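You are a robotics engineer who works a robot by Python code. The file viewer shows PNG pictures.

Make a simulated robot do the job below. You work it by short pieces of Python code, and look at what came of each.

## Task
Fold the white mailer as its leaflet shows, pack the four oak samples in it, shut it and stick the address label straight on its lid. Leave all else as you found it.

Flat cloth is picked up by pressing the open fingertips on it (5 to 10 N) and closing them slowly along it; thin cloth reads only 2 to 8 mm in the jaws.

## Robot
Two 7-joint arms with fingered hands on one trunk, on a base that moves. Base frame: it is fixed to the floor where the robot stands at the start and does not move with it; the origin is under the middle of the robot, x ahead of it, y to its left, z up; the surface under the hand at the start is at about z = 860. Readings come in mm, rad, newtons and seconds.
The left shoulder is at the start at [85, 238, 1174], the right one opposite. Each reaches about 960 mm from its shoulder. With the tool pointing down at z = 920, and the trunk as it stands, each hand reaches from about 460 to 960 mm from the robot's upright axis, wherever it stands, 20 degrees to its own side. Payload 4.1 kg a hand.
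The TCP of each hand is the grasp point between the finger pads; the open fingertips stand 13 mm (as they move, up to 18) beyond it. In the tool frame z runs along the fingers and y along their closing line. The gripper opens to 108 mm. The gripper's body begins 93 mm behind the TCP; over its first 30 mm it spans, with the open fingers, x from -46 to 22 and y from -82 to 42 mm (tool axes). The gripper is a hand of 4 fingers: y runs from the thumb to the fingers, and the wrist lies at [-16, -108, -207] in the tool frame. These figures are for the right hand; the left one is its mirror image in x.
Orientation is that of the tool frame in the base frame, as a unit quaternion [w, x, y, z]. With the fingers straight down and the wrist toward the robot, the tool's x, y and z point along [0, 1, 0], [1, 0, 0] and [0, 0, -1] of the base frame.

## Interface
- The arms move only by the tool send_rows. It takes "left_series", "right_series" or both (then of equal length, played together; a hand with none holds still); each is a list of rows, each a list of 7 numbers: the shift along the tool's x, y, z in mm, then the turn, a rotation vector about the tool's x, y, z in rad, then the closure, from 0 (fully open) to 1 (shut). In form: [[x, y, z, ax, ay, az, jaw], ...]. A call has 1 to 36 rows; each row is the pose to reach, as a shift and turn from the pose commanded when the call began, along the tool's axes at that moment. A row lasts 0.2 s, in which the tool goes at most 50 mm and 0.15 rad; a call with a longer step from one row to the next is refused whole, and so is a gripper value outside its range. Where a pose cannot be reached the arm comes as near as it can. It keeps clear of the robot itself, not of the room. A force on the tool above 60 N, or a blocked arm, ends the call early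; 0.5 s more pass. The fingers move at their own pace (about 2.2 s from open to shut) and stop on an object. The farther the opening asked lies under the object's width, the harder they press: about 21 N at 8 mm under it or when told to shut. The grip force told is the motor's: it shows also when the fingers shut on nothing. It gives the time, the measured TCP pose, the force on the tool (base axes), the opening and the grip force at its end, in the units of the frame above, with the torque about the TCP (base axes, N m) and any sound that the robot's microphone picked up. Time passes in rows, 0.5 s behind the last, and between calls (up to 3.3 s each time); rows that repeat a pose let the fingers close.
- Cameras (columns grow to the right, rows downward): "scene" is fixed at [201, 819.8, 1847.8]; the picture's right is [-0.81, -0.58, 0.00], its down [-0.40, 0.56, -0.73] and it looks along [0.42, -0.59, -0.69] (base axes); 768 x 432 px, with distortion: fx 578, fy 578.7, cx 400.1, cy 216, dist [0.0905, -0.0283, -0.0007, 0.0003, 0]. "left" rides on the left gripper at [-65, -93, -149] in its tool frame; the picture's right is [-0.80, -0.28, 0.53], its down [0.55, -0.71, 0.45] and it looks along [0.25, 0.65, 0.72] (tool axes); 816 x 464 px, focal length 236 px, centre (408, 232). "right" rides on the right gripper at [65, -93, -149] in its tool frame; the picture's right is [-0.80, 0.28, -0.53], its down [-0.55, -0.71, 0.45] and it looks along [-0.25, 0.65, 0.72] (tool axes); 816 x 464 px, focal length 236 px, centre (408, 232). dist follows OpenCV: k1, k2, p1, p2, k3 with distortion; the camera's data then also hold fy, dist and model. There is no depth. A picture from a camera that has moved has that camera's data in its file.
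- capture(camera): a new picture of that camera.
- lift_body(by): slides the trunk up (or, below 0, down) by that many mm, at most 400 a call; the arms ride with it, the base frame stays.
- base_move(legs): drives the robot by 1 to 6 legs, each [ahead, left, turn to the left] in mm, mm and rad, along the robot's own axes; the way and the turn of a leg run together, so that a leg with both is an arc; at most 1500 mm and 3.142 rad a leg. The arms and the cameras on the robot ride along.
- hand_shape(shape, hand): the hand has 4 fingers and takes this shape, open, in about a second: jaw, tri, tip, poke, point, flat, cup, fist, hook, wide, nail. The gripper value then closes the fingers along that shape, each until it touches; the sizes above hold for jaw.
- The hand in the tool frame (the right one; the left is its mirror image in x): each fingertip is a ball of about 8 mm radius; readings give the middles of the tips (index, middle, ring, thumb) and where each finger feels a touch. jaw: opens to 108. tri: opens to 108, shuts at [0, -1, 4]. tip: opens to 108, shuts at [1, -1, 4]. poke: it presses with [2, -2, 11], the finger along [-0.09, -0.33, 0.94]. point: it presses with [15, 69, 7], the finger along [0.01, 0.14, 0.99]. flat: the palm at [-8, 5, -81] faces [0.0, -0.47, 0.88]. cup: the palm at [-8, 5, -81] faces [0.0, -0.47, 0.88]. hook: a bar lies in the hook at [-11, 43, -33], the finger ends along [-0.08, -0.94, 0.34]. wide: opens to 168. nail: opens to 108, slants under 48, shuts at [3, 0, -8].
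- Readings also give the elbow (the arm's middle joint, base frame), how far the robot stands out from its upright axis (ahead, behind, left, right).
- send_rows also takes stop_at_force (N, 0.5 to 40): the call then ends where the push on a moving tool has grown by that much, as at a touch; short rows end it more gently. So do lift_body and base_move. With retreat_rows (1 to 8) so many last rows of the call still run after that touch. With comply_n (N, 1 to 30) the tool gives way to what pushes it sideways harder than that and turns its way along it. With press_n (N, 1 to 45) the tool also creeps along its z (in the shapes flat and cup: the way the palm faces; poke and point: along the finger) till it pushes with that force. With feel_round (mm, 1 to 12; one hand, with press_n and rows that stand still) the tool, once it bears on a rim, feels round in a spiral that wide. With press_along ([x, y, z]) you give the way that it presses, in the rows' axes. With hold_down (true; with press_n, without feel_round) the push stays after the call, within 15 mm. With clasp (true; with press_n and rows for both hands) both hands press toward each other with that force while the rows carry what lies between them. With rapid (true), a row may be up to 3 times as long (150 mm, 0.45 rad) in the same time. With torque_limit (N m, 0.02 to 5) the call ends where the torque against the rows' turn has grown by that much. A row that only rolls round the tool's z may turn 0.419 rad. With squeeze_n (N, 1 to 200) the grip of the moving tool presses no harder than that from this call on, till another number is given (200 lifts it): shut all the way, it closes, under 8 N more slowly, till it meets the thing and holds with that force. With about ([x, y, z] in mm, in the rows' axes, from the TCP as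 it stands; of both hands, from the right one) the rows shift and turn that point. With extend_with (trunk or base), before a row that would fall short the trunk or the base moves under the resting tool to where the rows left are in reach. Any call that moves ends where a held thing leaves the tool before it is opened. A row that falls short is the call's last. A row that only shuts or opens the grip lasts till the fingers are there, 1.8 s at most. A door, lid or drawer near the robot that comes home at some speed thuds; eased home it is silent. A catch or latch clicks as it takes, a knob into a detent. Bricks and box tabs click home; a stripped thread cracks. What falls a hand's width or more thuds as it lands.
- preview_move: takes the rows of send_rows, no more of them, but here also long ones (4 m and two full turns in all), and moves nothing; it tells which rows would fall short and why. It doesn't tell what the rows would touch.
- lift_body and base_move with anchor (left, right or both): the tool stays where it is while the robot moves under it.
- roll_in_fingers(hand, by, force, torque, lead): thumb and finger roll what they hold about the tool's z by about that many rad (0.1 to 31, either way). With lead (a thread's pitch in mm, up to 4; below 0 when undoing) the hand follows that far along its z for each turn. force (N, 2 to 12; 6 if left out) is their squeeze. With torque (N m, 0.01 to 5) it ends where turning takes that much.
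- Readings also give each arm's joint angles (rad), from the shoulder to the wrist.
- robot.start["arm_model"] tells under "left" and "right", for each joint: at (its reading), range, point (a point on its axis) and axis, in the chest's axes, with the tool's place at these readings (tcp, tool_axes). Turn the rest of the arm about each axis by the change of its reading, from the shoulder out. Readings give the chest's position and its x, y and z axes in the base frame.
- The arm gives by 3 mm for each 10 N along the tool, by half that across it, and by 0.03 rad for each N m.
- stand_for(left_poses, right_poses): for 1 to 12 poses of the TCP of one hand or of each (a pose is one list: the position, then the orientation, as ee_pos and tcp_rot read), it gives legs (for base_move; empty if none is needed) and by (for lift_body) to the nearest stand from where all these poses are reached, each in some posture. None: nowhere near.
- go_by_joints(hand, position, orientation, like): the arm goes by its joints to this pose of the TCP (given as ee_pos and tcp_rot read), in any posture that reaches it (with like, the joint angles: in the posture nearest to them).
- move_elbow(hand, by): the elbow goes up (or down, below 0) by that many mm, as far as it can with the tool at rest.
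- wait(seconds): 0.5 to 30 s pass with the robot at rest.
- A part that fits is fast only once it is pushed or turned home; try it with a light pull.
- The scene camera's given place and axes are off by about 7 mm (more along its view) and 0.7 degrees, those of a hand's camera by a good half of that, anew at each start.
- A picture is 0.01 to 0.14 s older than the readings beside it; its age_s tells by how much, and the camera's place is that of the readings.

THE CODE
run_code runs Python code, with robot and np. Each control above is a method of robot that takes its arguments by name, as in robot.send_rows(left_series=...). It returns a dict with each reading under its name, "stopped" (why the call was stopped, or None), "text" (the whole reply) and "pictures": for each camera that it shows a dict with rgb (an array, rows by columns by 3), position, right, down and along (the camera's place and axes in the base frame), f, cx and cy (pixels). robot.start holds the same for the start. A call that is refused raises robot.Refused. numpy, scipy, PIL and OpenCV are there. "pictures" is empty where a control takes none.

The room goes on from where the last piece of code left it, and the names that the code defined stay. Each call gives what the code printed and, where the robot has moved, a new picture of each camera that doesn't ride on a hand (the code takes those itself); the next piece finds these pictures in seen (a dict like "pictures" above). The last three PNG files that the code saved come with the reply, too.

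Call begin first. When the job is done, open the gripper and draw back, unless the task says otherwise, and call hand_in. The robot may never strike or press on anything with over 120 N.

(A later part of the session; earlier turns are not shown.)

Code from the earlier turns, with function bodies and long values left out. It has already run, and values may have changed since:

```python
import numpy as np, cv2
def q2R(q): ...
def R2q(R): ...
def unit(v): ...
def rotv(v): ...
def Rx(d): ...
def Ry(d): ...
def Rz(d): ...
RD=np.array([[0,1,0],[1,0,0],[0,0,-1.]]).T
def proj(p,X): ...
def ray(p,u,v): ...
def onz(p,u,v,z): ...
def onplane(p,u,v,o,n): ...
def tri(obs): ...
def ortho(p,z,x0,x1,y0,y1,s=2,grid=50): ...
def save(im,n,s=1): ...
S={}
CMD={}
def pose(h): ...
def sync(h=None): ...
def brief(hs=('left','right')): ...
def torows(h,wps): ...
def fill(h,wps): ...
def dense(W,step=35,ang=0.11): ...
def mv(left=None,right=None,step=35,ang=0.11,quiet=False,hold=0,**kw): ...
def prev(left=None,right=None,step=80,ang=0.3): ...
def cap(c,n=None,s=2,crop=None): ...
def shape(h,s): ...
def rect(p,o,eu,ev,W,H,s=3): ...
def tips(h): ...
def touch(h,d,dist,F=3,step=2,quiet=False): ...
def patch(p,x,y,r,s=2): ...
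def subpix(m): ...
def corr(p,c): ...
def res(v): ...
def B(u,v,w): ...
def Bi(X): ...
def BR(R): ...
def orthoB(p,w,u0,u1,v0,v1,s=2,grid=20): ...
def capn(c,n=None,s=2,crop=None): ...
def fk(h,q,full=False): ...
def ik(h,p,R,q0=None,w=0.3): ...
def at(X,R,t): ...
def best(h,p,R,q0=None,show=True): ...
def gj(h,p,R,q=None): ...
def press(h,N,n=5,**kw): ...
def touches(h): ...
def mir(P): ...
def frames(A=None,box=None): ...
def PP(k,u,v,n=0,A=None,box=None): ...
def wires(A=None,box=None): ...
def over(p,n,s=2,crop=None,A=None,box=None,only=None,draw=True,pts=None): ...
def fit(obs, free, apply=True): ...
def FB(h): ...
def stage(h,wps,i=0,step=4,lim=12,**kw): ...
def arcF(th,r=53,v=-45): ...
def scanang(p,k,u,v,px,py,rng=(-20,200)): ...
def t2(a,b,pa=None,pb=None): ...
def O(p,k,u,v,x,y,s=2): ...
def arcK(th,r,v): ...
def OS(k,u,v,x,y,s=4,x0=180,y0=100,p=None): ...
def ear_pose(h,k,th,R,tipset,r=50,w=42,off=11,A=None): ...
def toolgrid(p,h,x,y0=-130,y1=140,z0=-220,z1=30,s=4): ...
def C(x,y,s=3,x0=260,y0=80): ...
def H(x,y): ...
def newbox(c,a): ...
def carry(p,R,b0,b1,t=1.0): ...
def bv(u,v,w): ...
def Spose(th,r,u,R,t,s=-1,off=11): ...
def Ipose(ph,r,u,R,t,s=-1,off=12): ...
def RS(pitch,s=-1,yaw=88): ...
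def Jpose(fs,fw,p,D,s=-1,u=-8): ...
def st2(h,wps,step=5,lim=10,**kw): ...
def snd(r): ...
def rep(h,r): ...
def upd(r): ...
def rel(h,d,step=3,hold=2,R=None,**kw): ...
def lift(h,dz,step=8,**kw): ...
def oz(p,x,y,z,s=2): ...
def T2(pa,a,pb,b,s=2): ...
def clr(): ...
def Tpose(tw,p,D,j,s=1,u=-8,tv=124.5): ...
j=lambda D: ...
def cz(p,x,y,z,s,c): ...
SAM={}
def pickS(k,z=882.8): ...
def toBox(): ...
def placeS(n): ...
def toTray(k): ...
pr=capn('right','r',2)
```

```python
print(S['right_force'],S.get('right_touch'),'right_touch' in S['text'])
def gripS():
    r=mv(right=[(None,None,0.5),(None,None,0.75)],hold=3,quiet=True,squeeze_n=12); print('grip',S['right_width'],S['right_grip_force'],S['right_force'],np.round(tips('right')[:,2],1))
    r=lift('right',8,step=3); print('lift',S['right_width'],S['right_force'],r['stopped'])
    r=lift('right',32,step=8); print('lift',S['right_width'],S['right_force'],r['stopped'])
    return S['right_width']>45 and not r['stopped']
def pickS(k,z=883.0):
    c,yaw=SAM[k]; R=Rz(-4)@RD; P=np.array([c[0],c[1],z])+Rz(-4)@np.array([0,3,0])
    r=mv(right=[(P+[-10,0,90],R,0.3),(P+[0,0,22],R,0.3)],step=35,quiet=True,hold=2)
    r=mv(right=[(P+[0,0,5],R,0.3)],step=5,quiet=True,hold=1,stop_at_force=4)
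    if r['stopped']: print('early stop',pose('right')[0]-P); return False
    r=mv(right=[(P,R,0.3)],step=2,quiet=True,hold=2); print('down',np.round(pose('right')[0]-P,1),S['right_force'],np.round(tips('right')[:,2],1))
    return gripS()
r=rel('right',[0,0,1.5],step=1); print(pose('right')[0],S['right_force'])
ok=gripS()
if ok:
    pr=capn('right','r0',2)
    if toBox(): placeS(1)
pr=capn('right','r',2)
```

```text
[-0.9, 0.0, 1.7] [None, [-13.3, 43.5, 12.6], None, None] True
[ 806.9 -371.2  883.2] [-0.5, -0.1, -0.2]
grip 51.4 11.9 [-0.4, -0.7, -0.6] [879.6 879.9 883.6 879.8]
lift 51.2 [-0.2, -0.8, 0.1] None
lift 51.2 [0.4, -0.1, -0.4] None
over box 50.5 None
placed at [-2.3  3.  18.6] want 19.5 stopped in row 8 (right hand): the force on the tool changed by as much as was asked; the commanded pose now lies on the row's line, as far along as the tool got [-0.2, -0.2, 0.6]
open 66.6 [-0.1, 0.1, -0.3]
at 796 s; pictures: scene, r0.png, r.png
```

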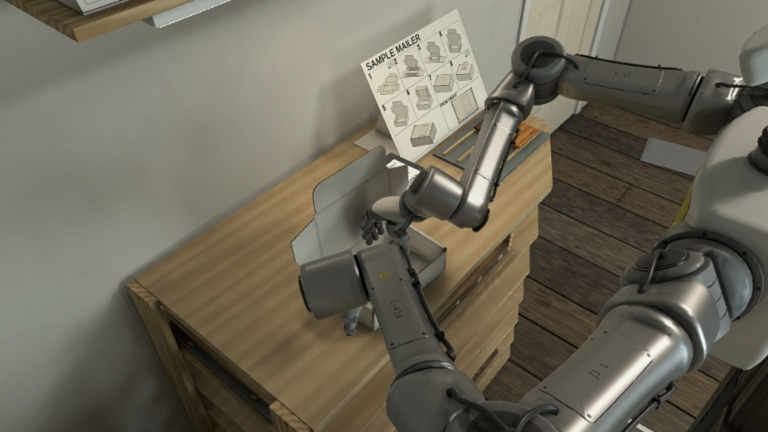

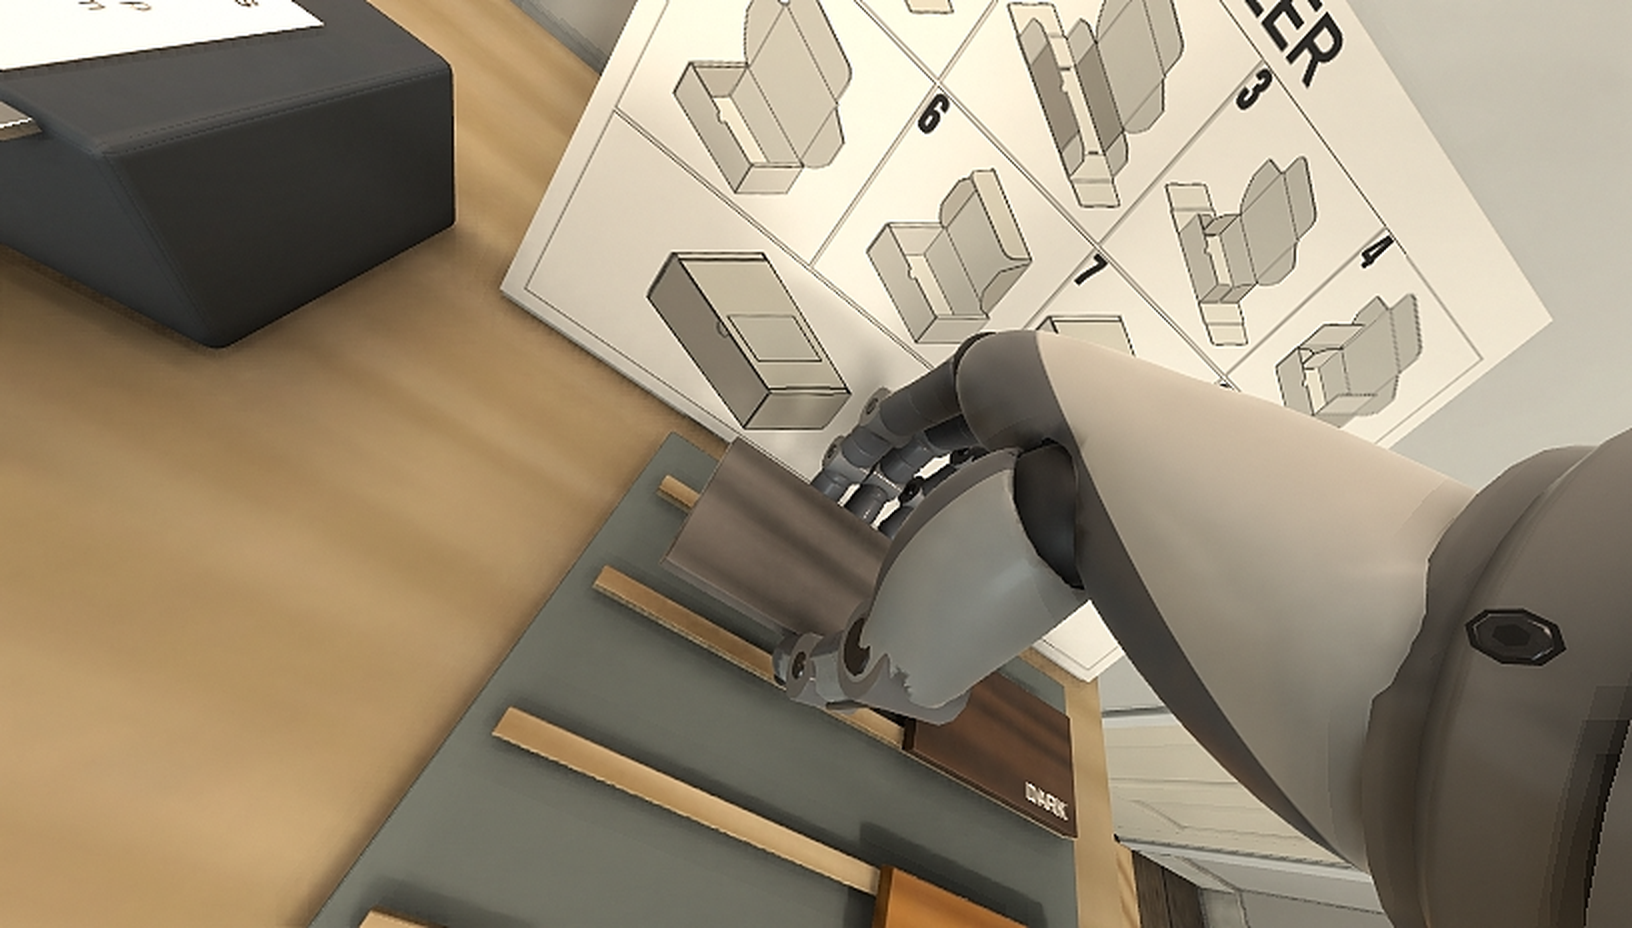

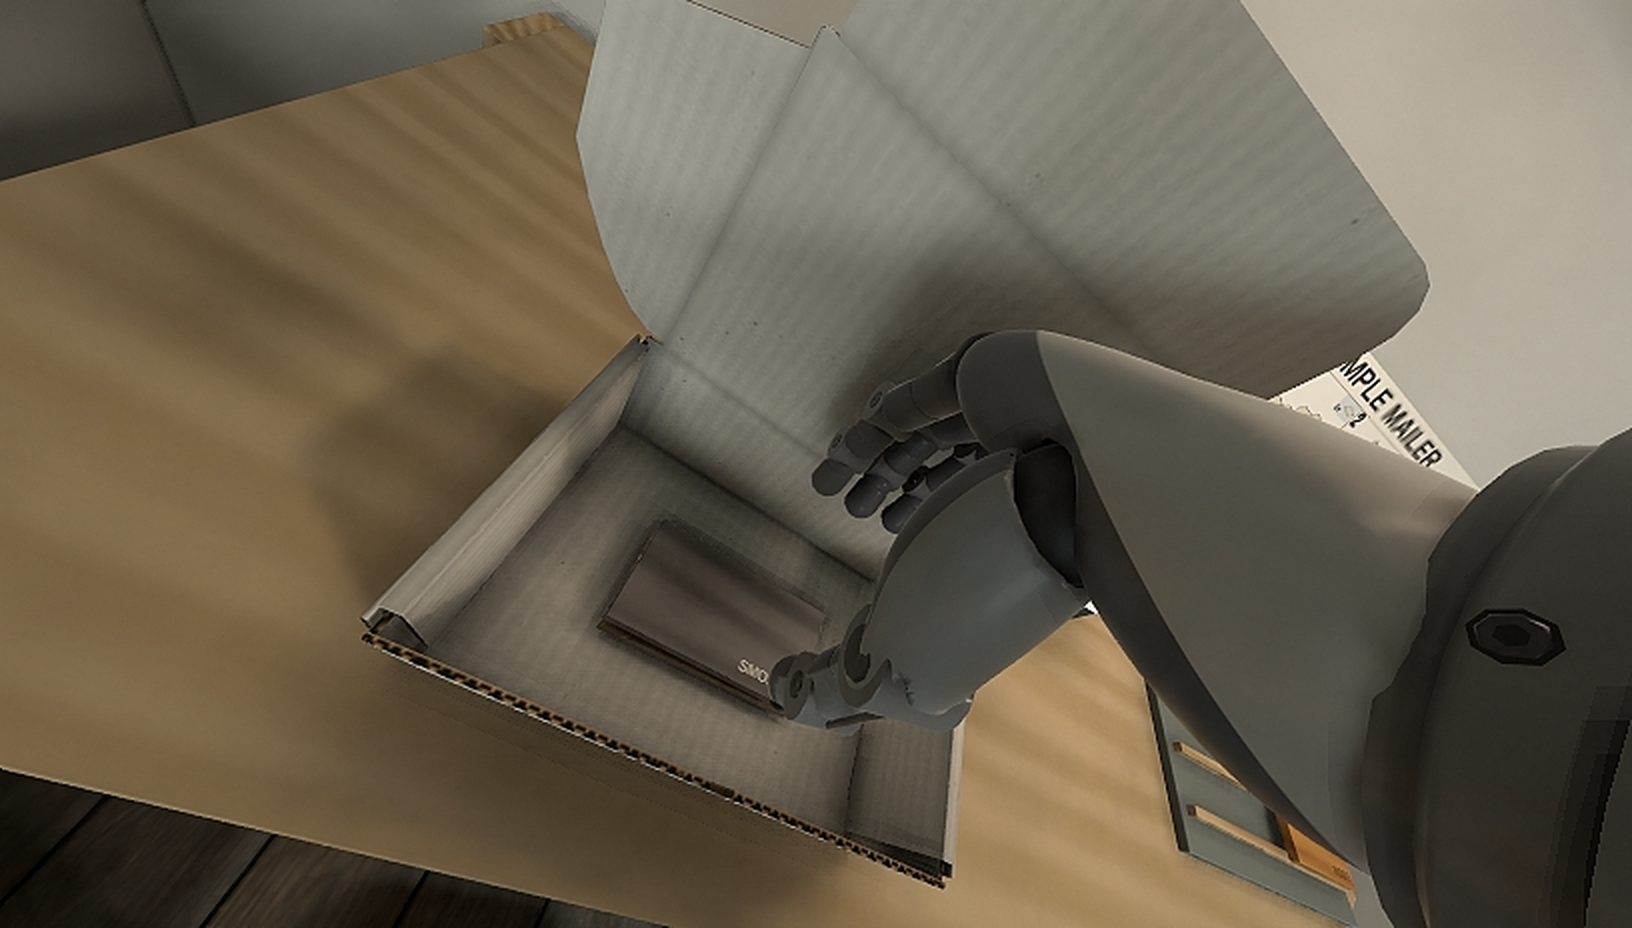

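```python
toTray('H'); ok=pickS('H')
if ok and toBox():
    placeS(2); pr=capn('right','r0',2)
    toTray('D'); ok=pickS('D')
    pr=capn('right','r1',2)
    if ok and toBox(): placeS(3)
pr=capn('right','r',2)
```

```text
down [-0.3  1.1  0.3] [0.0, 0.7, 1.6] [879.1 879.  883.5 880.9]
grip 50.1 12.1 [0.3, 0.3, 0.5] [879.4 879.3 883.5 880.9]
lift 50.1 [-0.9, -0.7, -0.3] None
lift 50.9 [0.5, 0.0, -0.6] None
over box 50.9 None
placed at [ 1.2  2.9 27.2] want 27.5 stopped in row 8 (right hand): the force on the tool changed by as much as was asked; the commanded pose now lies on the row's line, as far along as the tool got [-0.3, 0.0, 0.8]
open 66.2 [-0.2, 0.3, 0.0]
down [-0.5 -0.2  2.4] [-0.7, 0.4, 1.0] [881.  880.1 884.  882.6]
grip 52.1 12.2 [0.1, -0.1, -0.1] [881.5 881.  883.8 883. ]
lift 52.1 [-0.3, -0.4, -0.3] None
lift 52.0 [0.1, -0.5, -0.2] None
over box 52.0 None
placed at [-1.8  2.5 35.4] want 35.5 stopped in row 8 (right hand): the force on the tool changed by as much as was asked; the commanded pose now lies on the row's line, as far along as the tool got [-0.4, 0.1, 0.5]
open 66.6 [-0.2, 0.6, -0.2]
at 853 s; pictures: scene, r0.png, r1.png, r.png
```

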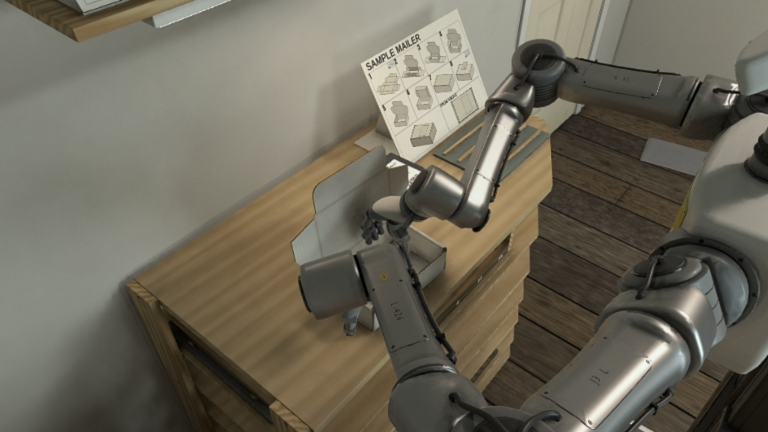

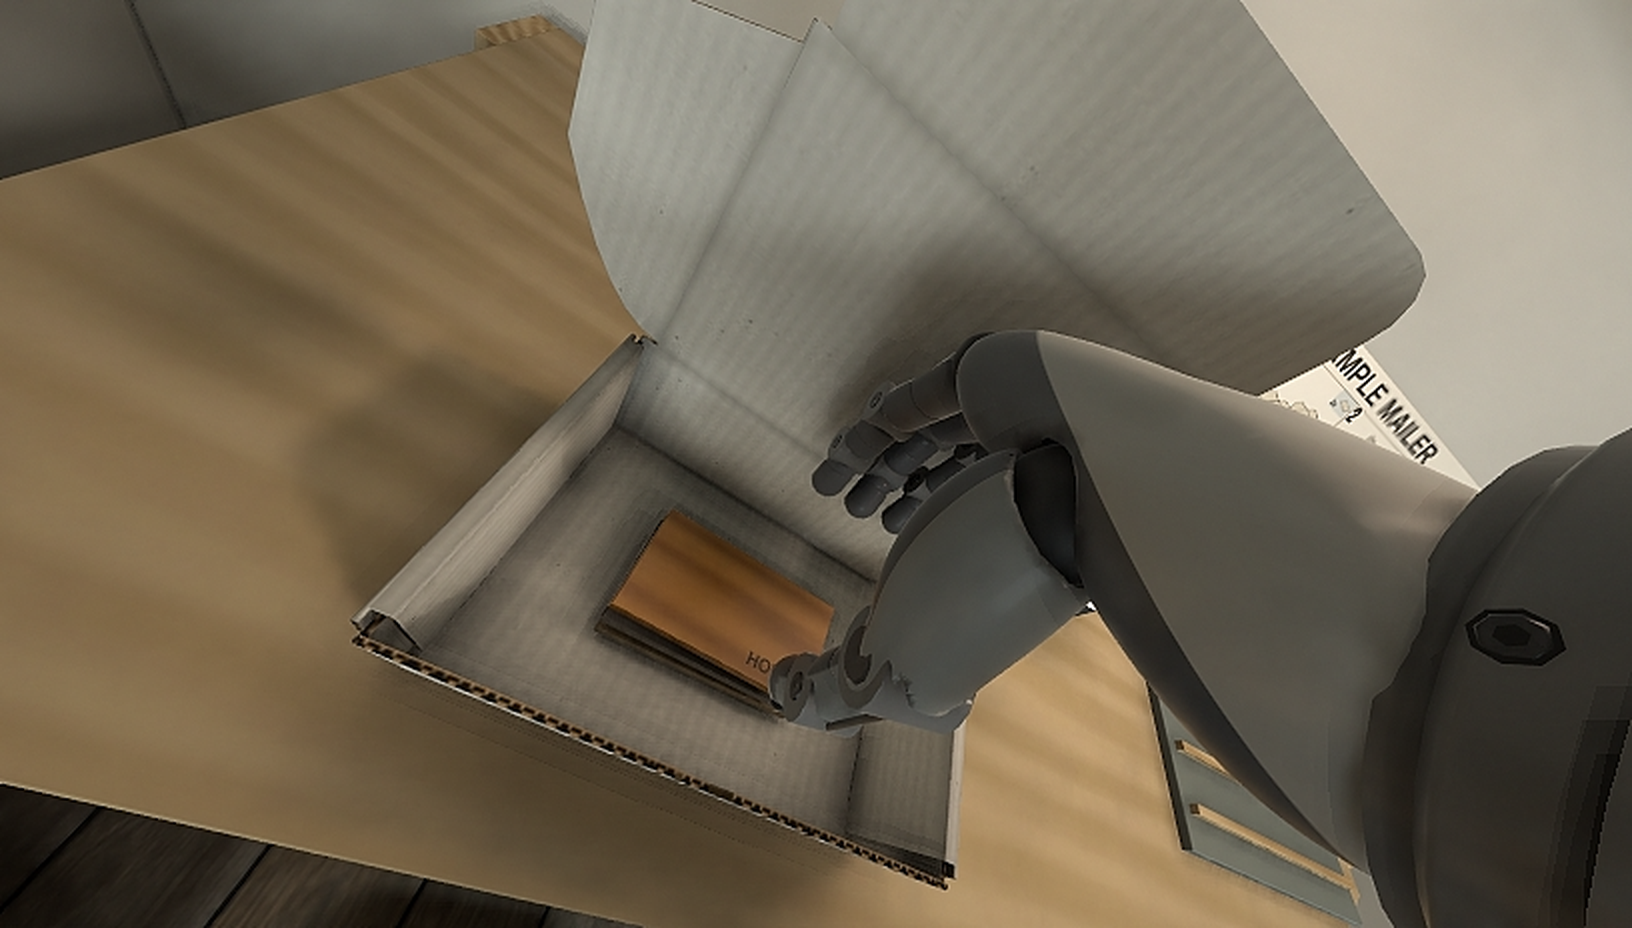

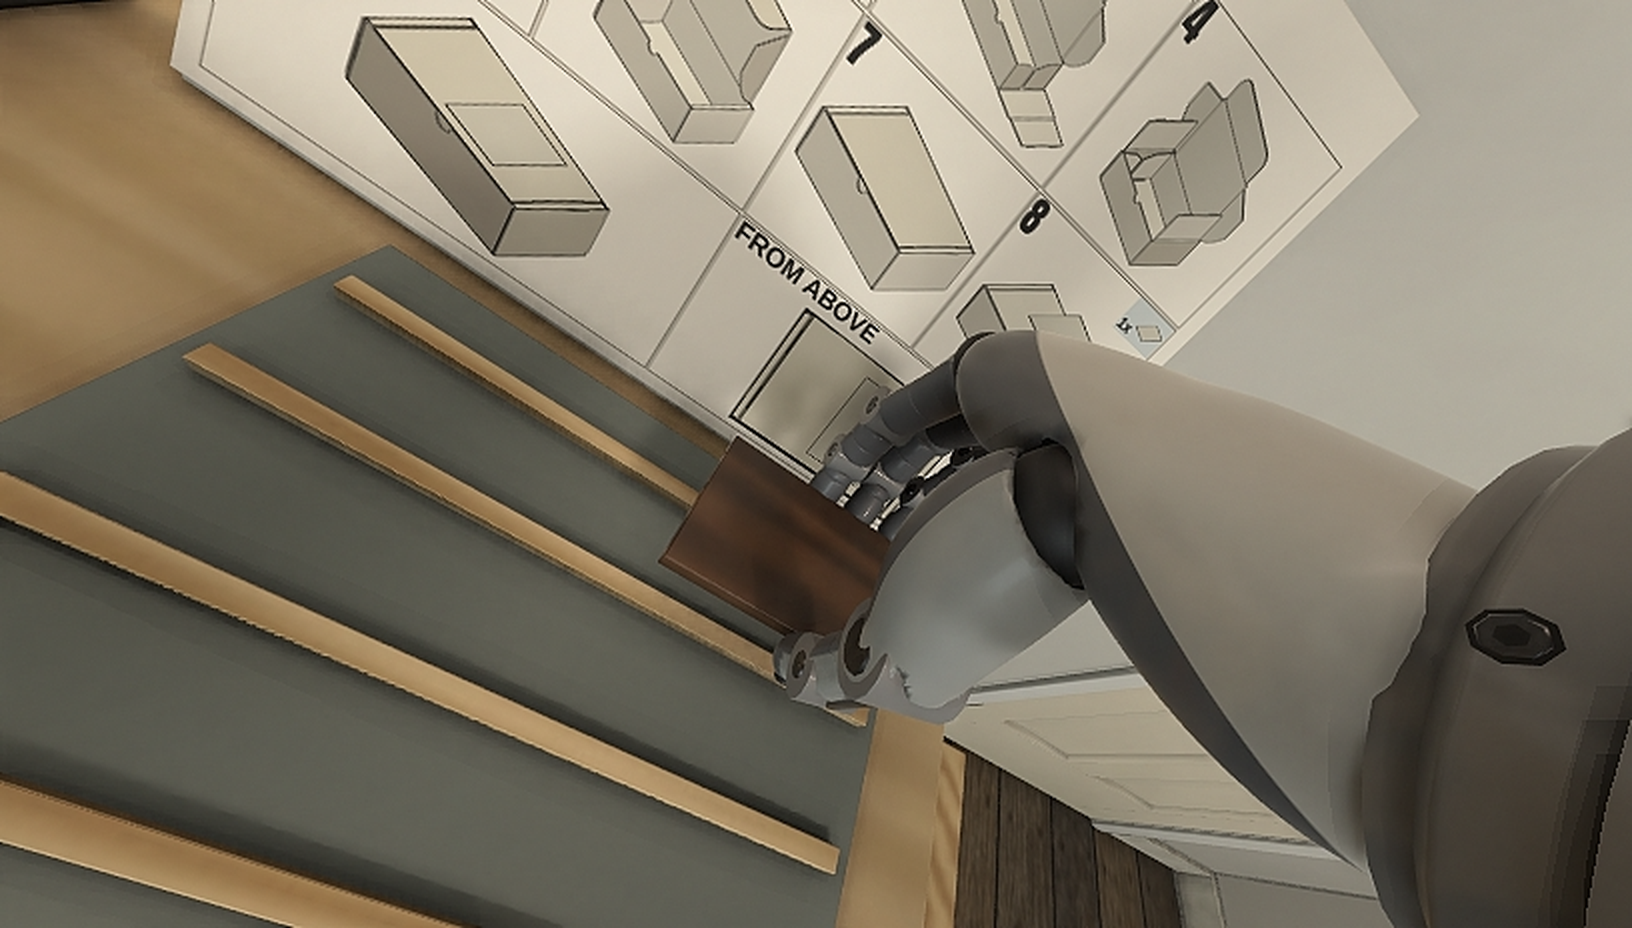

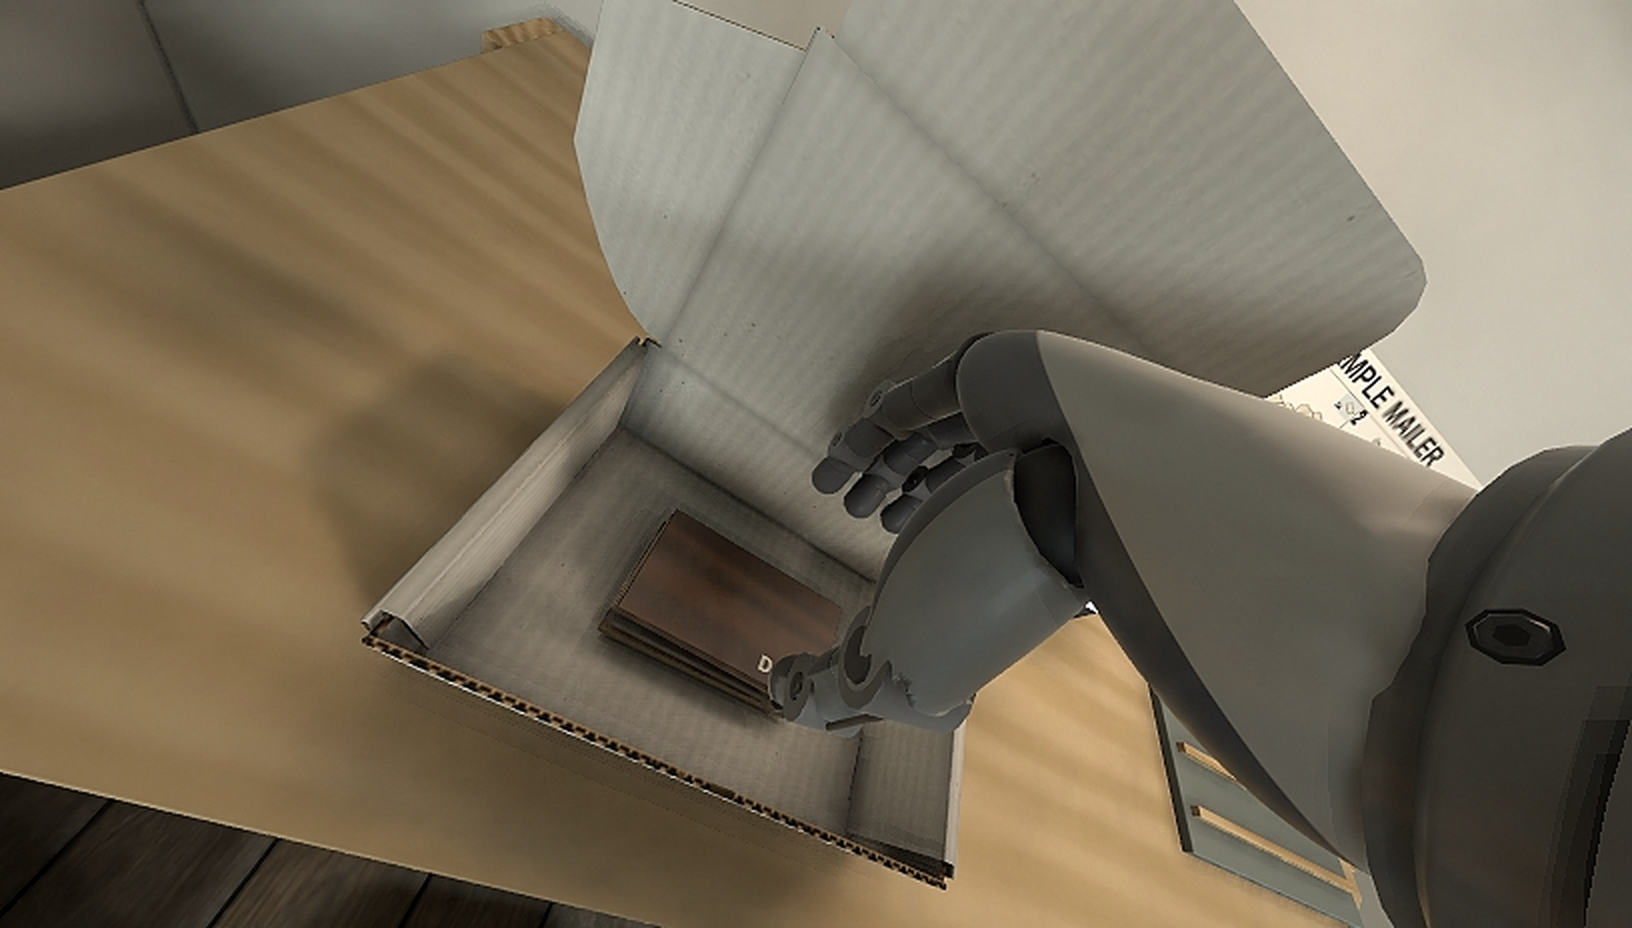

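```python
pr=capn('right',None,0); over(pr,'r',2)
thR=np.array([-7,-61,3.]); thL=np.array([7,-61,3.])
def anvil(h,w=44,u=-12,v=0):
    R=BR(Ry(-45)@RD); P,R=at(B(u,v,w),R,thR if h=='right' else thL); return (P,R,0.0)
JT={'left':[(-9,61,4),(10,62,4),(28,62,0)],'right':[(9,61,4),(-10,62,4),(-28,62,0)]}
def wing_pose(h,k,th,R,r=48,hh=92,off=10.5,A=None):
    s=1 if k[1]=='l' else -1
    Rk,t=frames({**(A or {}),k:th})[k]
    X=Rk@np.array([145+hh,s*(105+r),0])+t; n=-Rk[:,2]
    return (X+n*off-R@np.array(JT[h][0]),R,0.0)
a0=anvil('right',w=80,u=-25); a1=anvil('right',w=48)
for p,R,j in (a0,a1): print([np.round(Bi(p+R@np.array(t))) for t in [thR,(-10,62,4),(-7,-49,-55),(65,-93,-149),(-16,-108,-207)]])
prev(right=[a0,a1])
RW=BR(Ry(10)@RD)
WW=[wing_pose('left','Wl',th,RW,r) for th,r in [(-15,44),(0,44),(15,46),(30,48),(45,48),(60,48),(75,48),(90,48),(105,48),(122,48)]]
pre=(WW[0][0]+bv(0,60,50),RW,0.0)
for p,R,j in [pre]+WW: print([np.round(Bi(p+R@np.array(t))) for t in [(-9,61,4),thL,(16,-108,-207)]])
prev(left=[pre]+WW)
```

```text
[array([-25.,  -0.,  80.]), array([ 63.,  -3., 166.]), array([-58.,   0., 129.]), array([-155.,   72.,  165.]), array([-207.,   -9.,  195.])]
[array([-12.,  -0.,  48.]), array([ 76.,  -3., 134.]), array([-45.,   0.,  97.]), array([-142.,   72.,  133.]), array([-194.,   -9.,  163.])]
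every row is in reach
right fingertips at the last pose, as now bent (base frame): [[762.0, 157.0, 979.0], [760.0, 139.0, 979.0], [755.0, 122.0, 981.0], [701.0, 152.0, 921.0]]
[array([106., 205., 213.]), array([-13., 221., 235.]), array([-23., 230., 450.])]
[array([106., 145., 163.]), array([-13., 161., 185.]), array([-23., 170., 400.])]
[array([ 95., 149., 164.]), array([-24., 165., 186.]), array([-34., 174., 401.])]
[array([ 83., 152., 165.]), array([-37., 168., 188.]), array([-47., 177., 403.])]
[array([ 70., 152., 167.]), array([-50., 168., 189.]), array([-60., 177., 404.])]
[array([ 59., 146., 168.]), array([-61., 162., 190.]), array([-71., 171., 405.])]
[array([ 49., 138., 169.]), array([-71., 154., 191.]), array([-81., 163., 406.])]
[array([ 42., 128., 169.]), array([-78., 144., 191.]), array([-88., 153., 406.])]
[array([ 37., 115., 170.]), array([-83., 131., 192.]), array([-93., 140., 407.])]
[array([ 36., 103., 170.]), array([-84., 119., 192.]), array([-94., 128., 407.])]
[array([ 39.,  88., 170.]), array([-81., 104., 192.]), array([-91., 113., 407.])]
every row is in reach
left fingertips at the last pose, as now bent (base frame): [[718.0, 236.0, 1035.0], [719.0, 254.0, 1035.0], [724.0, 272.0, 1039.0], [667.0, 254.0, 1045.0]]
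at 853 s; pictures: scene, r.png
```

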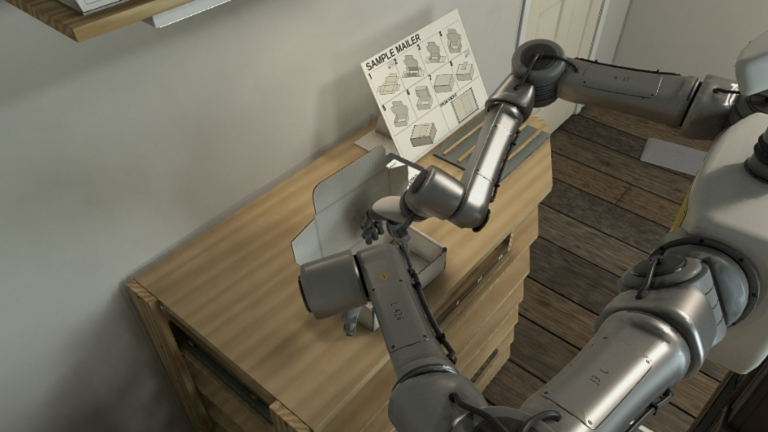

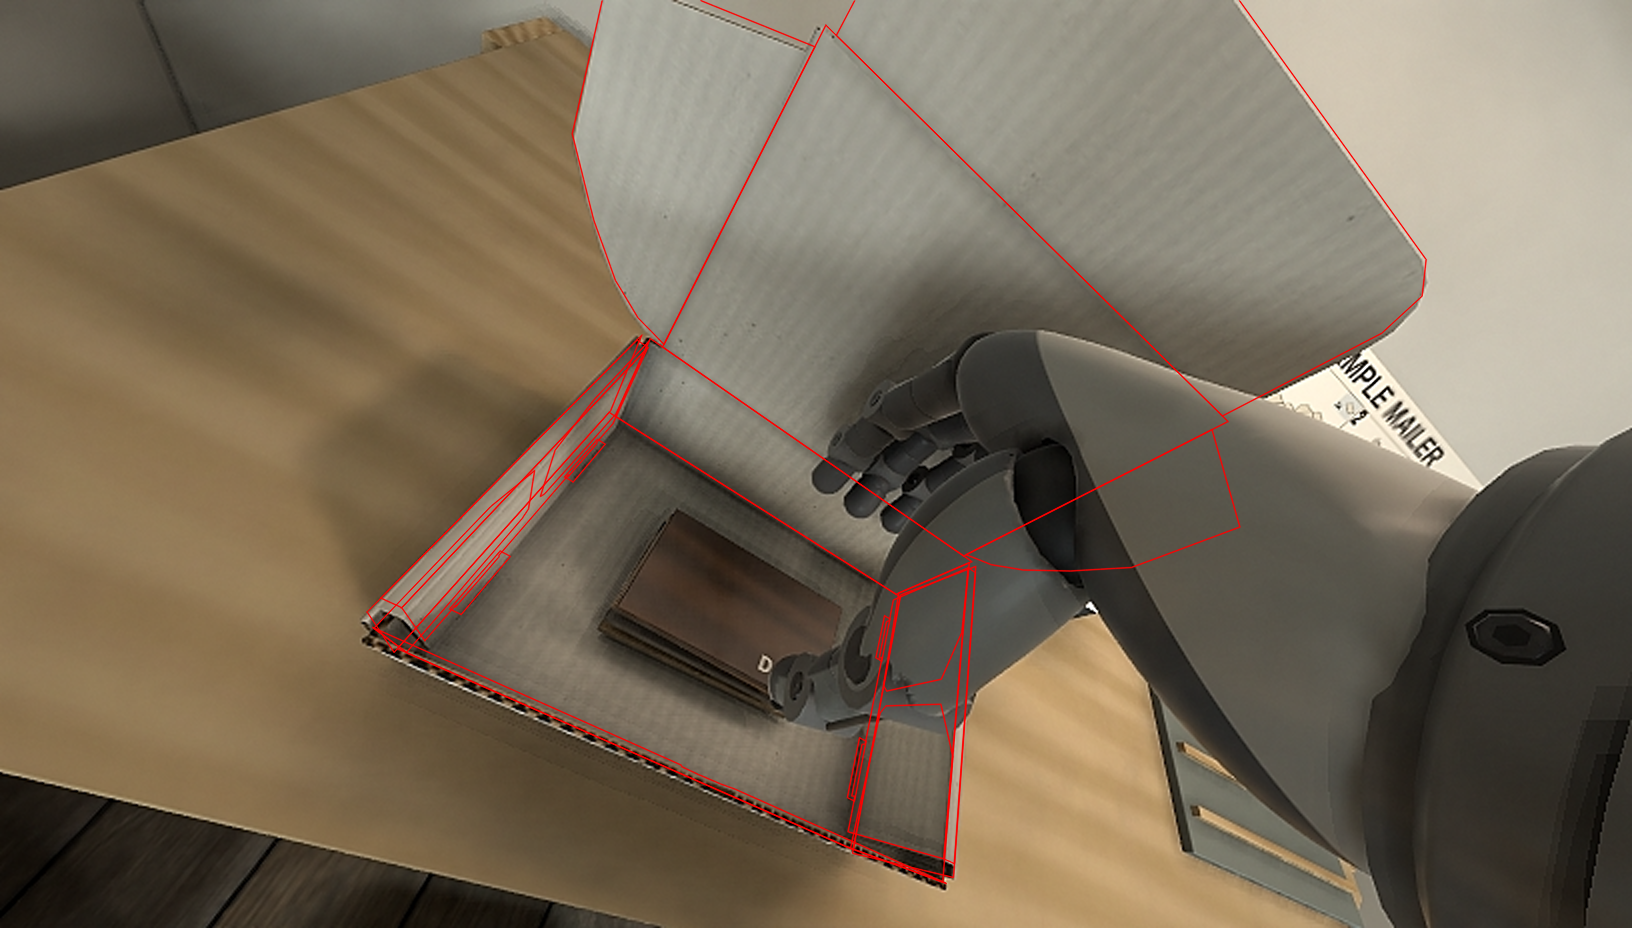

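```python
a1=anvil('right',w=47,u=-14)
r=mv(right=[(B(-15,3,130),BR(Ry(-20)@RD),0.2),a0,a1],step=15,hold=2,squeeze_n=200)
dn=list(map(float,CMD['right'][1].T@np.array([0,0,-1.])))
r=press('right',12,7,hold_down=True,press_along=dn)
print(np.round(Bi(tips('right')),1),touches('right'))
r=mv(left=[pre,WW[0]],step=25,hold=1); print(np.round(Bi(tips('left')),1),S['left_elbow'])
pl=capn('left',None,0); over(pl,'l',2); pr=capn('right',None,0); over(pr,'r',2)
```

```text
right p [726.8 153.  952.5] F [-0.3, 0.6, -0.9] M [0.0, 0.0, 0.0] w 107.1 g 0.1 cmd-err [ 0.9  0.2 -0.2] 0.013
  | right joints allow a turn about the tool's z of: [0.698, -3.316]
right p [724.5 152.  948.1] F [-1.6, -0.7, 13.4] M [-0.02, 0.68, 0.04] w 103.0 g 0.1 cmd-err [0. 0. 0.] 0.0
  | right_touch: [-, -, -, [-4.3, -66.2, 8.3]] / right joints allow a turn about the tool's z of: [0.698, -3.316]
[[ 70.7  14.9 127.9]
 [ 70.9  -3.4 128.5]
 [ 68.8 -22.2 130.8]
 [-16.9  -2.5  45.6]] [None, None, None, [-17.7, 0.5, 36.1]]
left p [ 768.5  295.7 1038.3] F [0.0, -0.4, -0.6] M [0.01, -0.01, 0.03] w 105.6 g 0.0 cmd-err [-0.5  0.  -0.5] 0.005
  | right_touch: [-, -, -, [-2.2, -56.5, 12.1]] / left joints allow a turn about the tool's z of: [2.094, -2.793]
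[[106.6 144.6 163.8]
 [107.4 163.6 162.4]
 [107.9 182.2 166.6]
 [-13.1 160.6 187.2]] [428.0, 527.9, 1262.0]
at 862 s; pictures: scene, l.png, r.png
```

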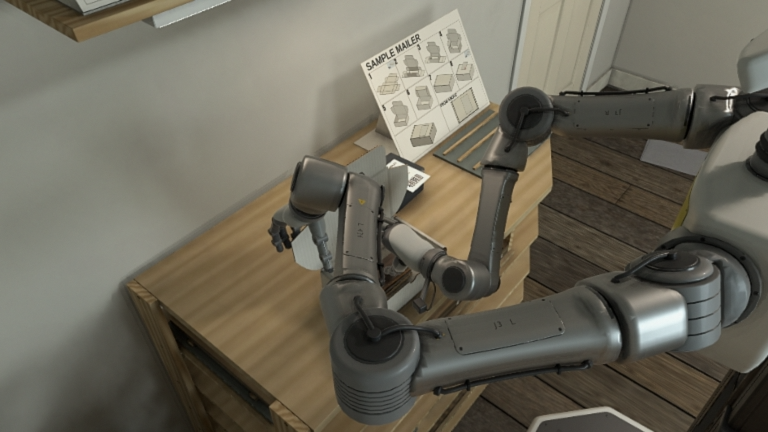

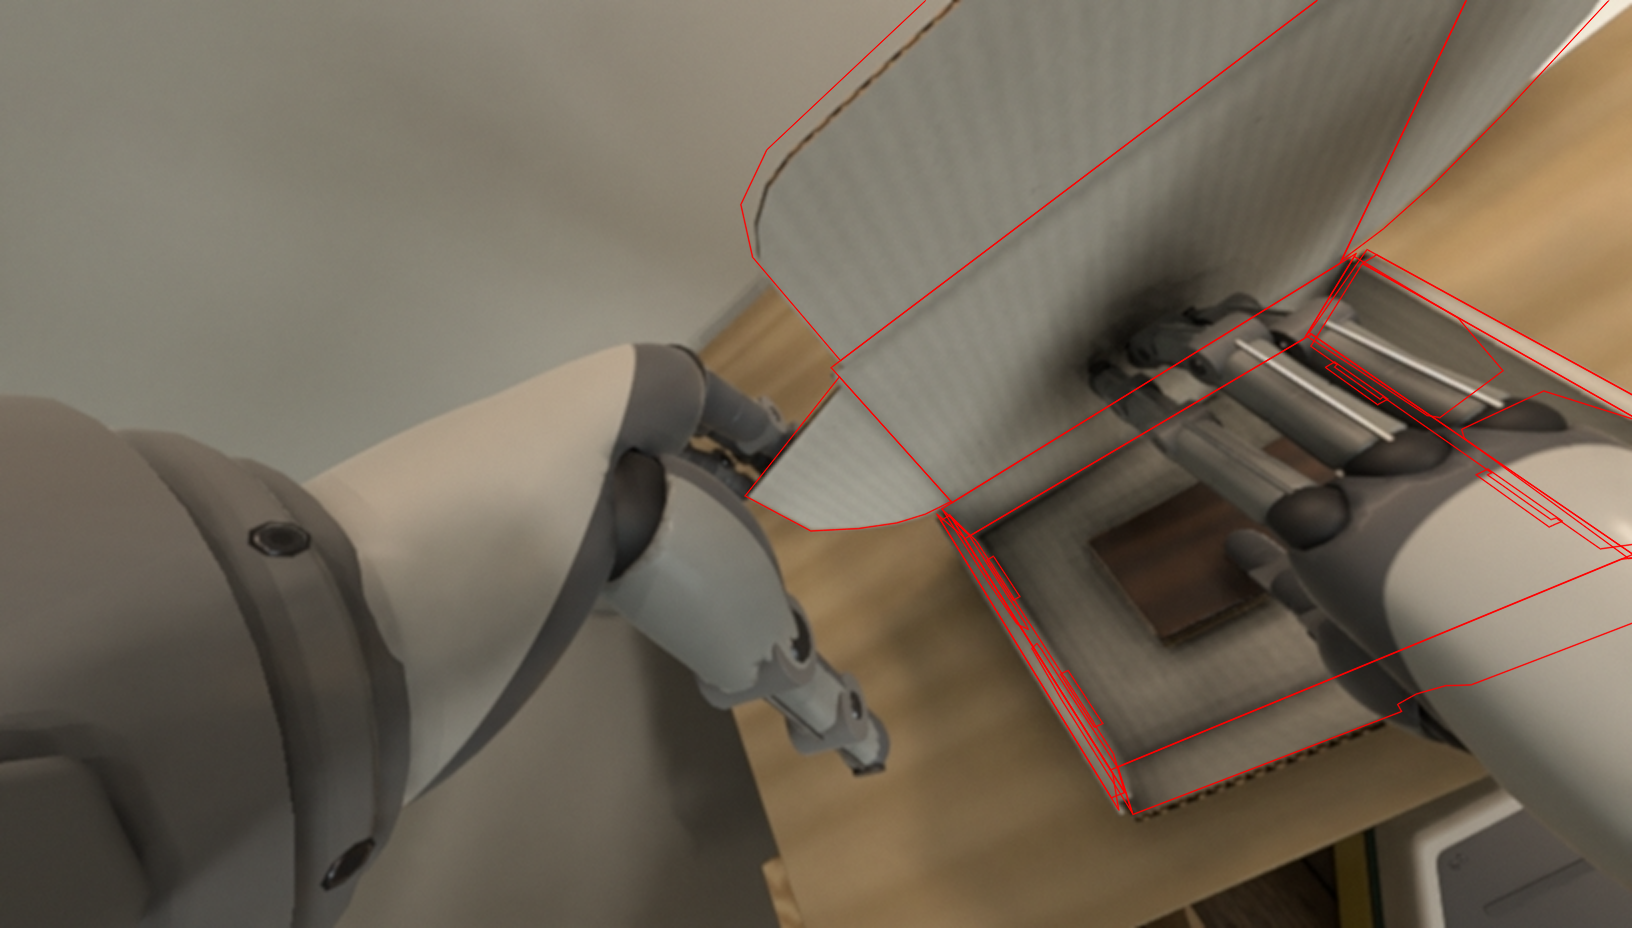

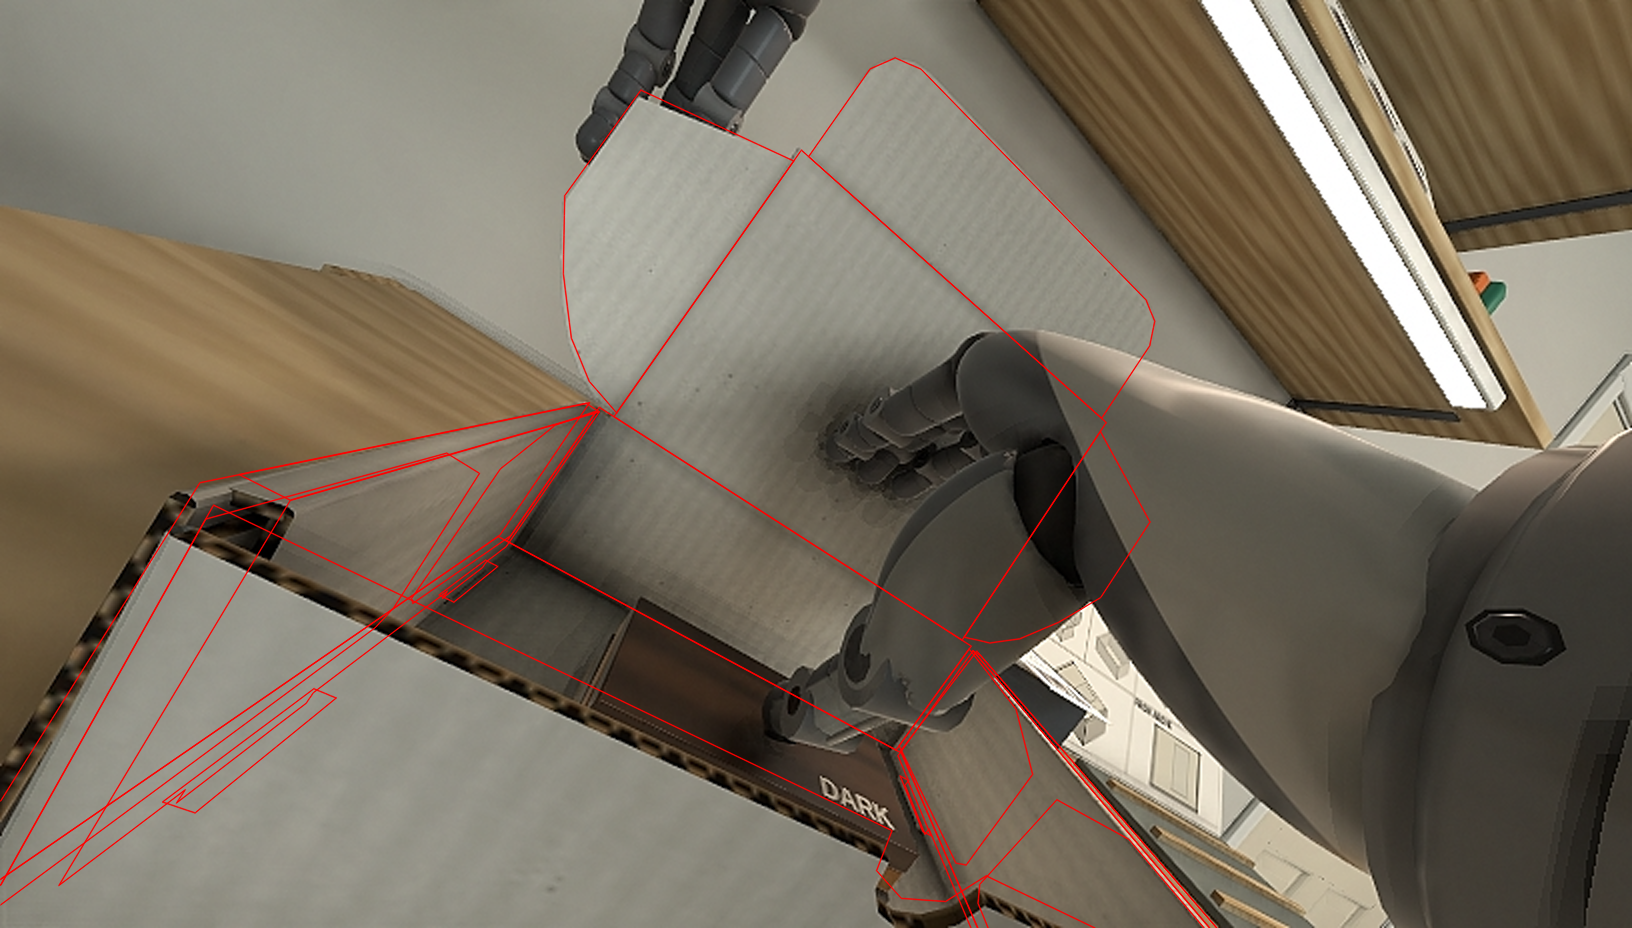

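```python
AL={'L':-1}
WW=[wing_pose('left','Wl',th,RW,r,A=AL) for th,r in [(-15,44),(0,44),(15,46),(30,48),(45,48),(60,48),(75,48),(90,48)]]+[wing_pose('left','Wl',th,RW,48,A={'L':-3}) for th in (105,122)]
ok=stage('left',WW[1:6],0,step=6,lim=8); print(touches('right'),S['right_force'])
pr=capn('right',None,0); over(pr,'r0',2,A={'Wl':60,**AL},only=['Wl','L','Sl','U'])
if ok: ok=stage('left',WW[6:],0,step=6,lim=8); print(touches('right'),S['right_force'])
pl=capn('left',None,0); over(pl,'l',2,A={'Wl':122},only=['Wl','L','Sl','U']); pr=capn('right',None,0); over(pr,'r',2,A={'Wl':122},only=['Wl','L','Sl','U'])
```

```text
tip [ 92.7 150.3 165. ] F [-0.8  0.8  0.3] M [0.02, 0.05, 0.01] None 
tip [ 81.2 149.9 165.6] F [ 0.6 -0.2 -0.1] M [0.02, 0.03, 0.0] [[68.5, 147.1, 196.4], None, None, None] 
tip [ 67.2 150.2 165.8] F [1.6 0.7 1.3] M [-0.04, 0.01, 0.05] [[56.7, 146.2, 193.9], None, None, None] 
tip [ 54.7 144.3 165.4] F [2. 1. 1.] M [-0.03, -0.01, 0.06] [[43.7, 138.2, 193.9], None, None, None] 
tip [ 46.1 136.7 166.9] F [1.2 0.8 0. ] M [0.0, 0.08, 0.14] [[37.4, 129.0, 194.1], None, None, None] 
[None, [77.3, -3.2, 116.9], None, [-5.0, 5.3, 35.0]] [-3.9, -0.4, 12.8]
tip [ 41.7 128.  168.6] F [ 1.5  1.9 -1.2] M [-0.01, 0.05, 0.11] [[34.2, 120.3, 193.9], None, None, None] 
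tip [ 36.4 113.1 169. ] F [1.2 2.3 0.7] M [-0.04, -0.03, 0.15] [[30.9, 105.8, 191.7], None, None, None] 
tip [ 39.2 100.8 169.2] F [-0.1  1.4  0.5] M [-0.03, -0.07, 0.1] [[41.8, 95.7, 169.5], None, None, None] 
tip [ 40.5  87.1 168.5] F [-0.9  1.4  0.1] M [0.05, -0.01, 0.14] [[48.0, 82.9, 163.4], None, None, None] 
[None, None, None, [-2.2, 5.2, 34.3]] [-1.4, 0.9, 11.6]
at 881 s; pictures: scene, r0.png, l.png, r.png
```

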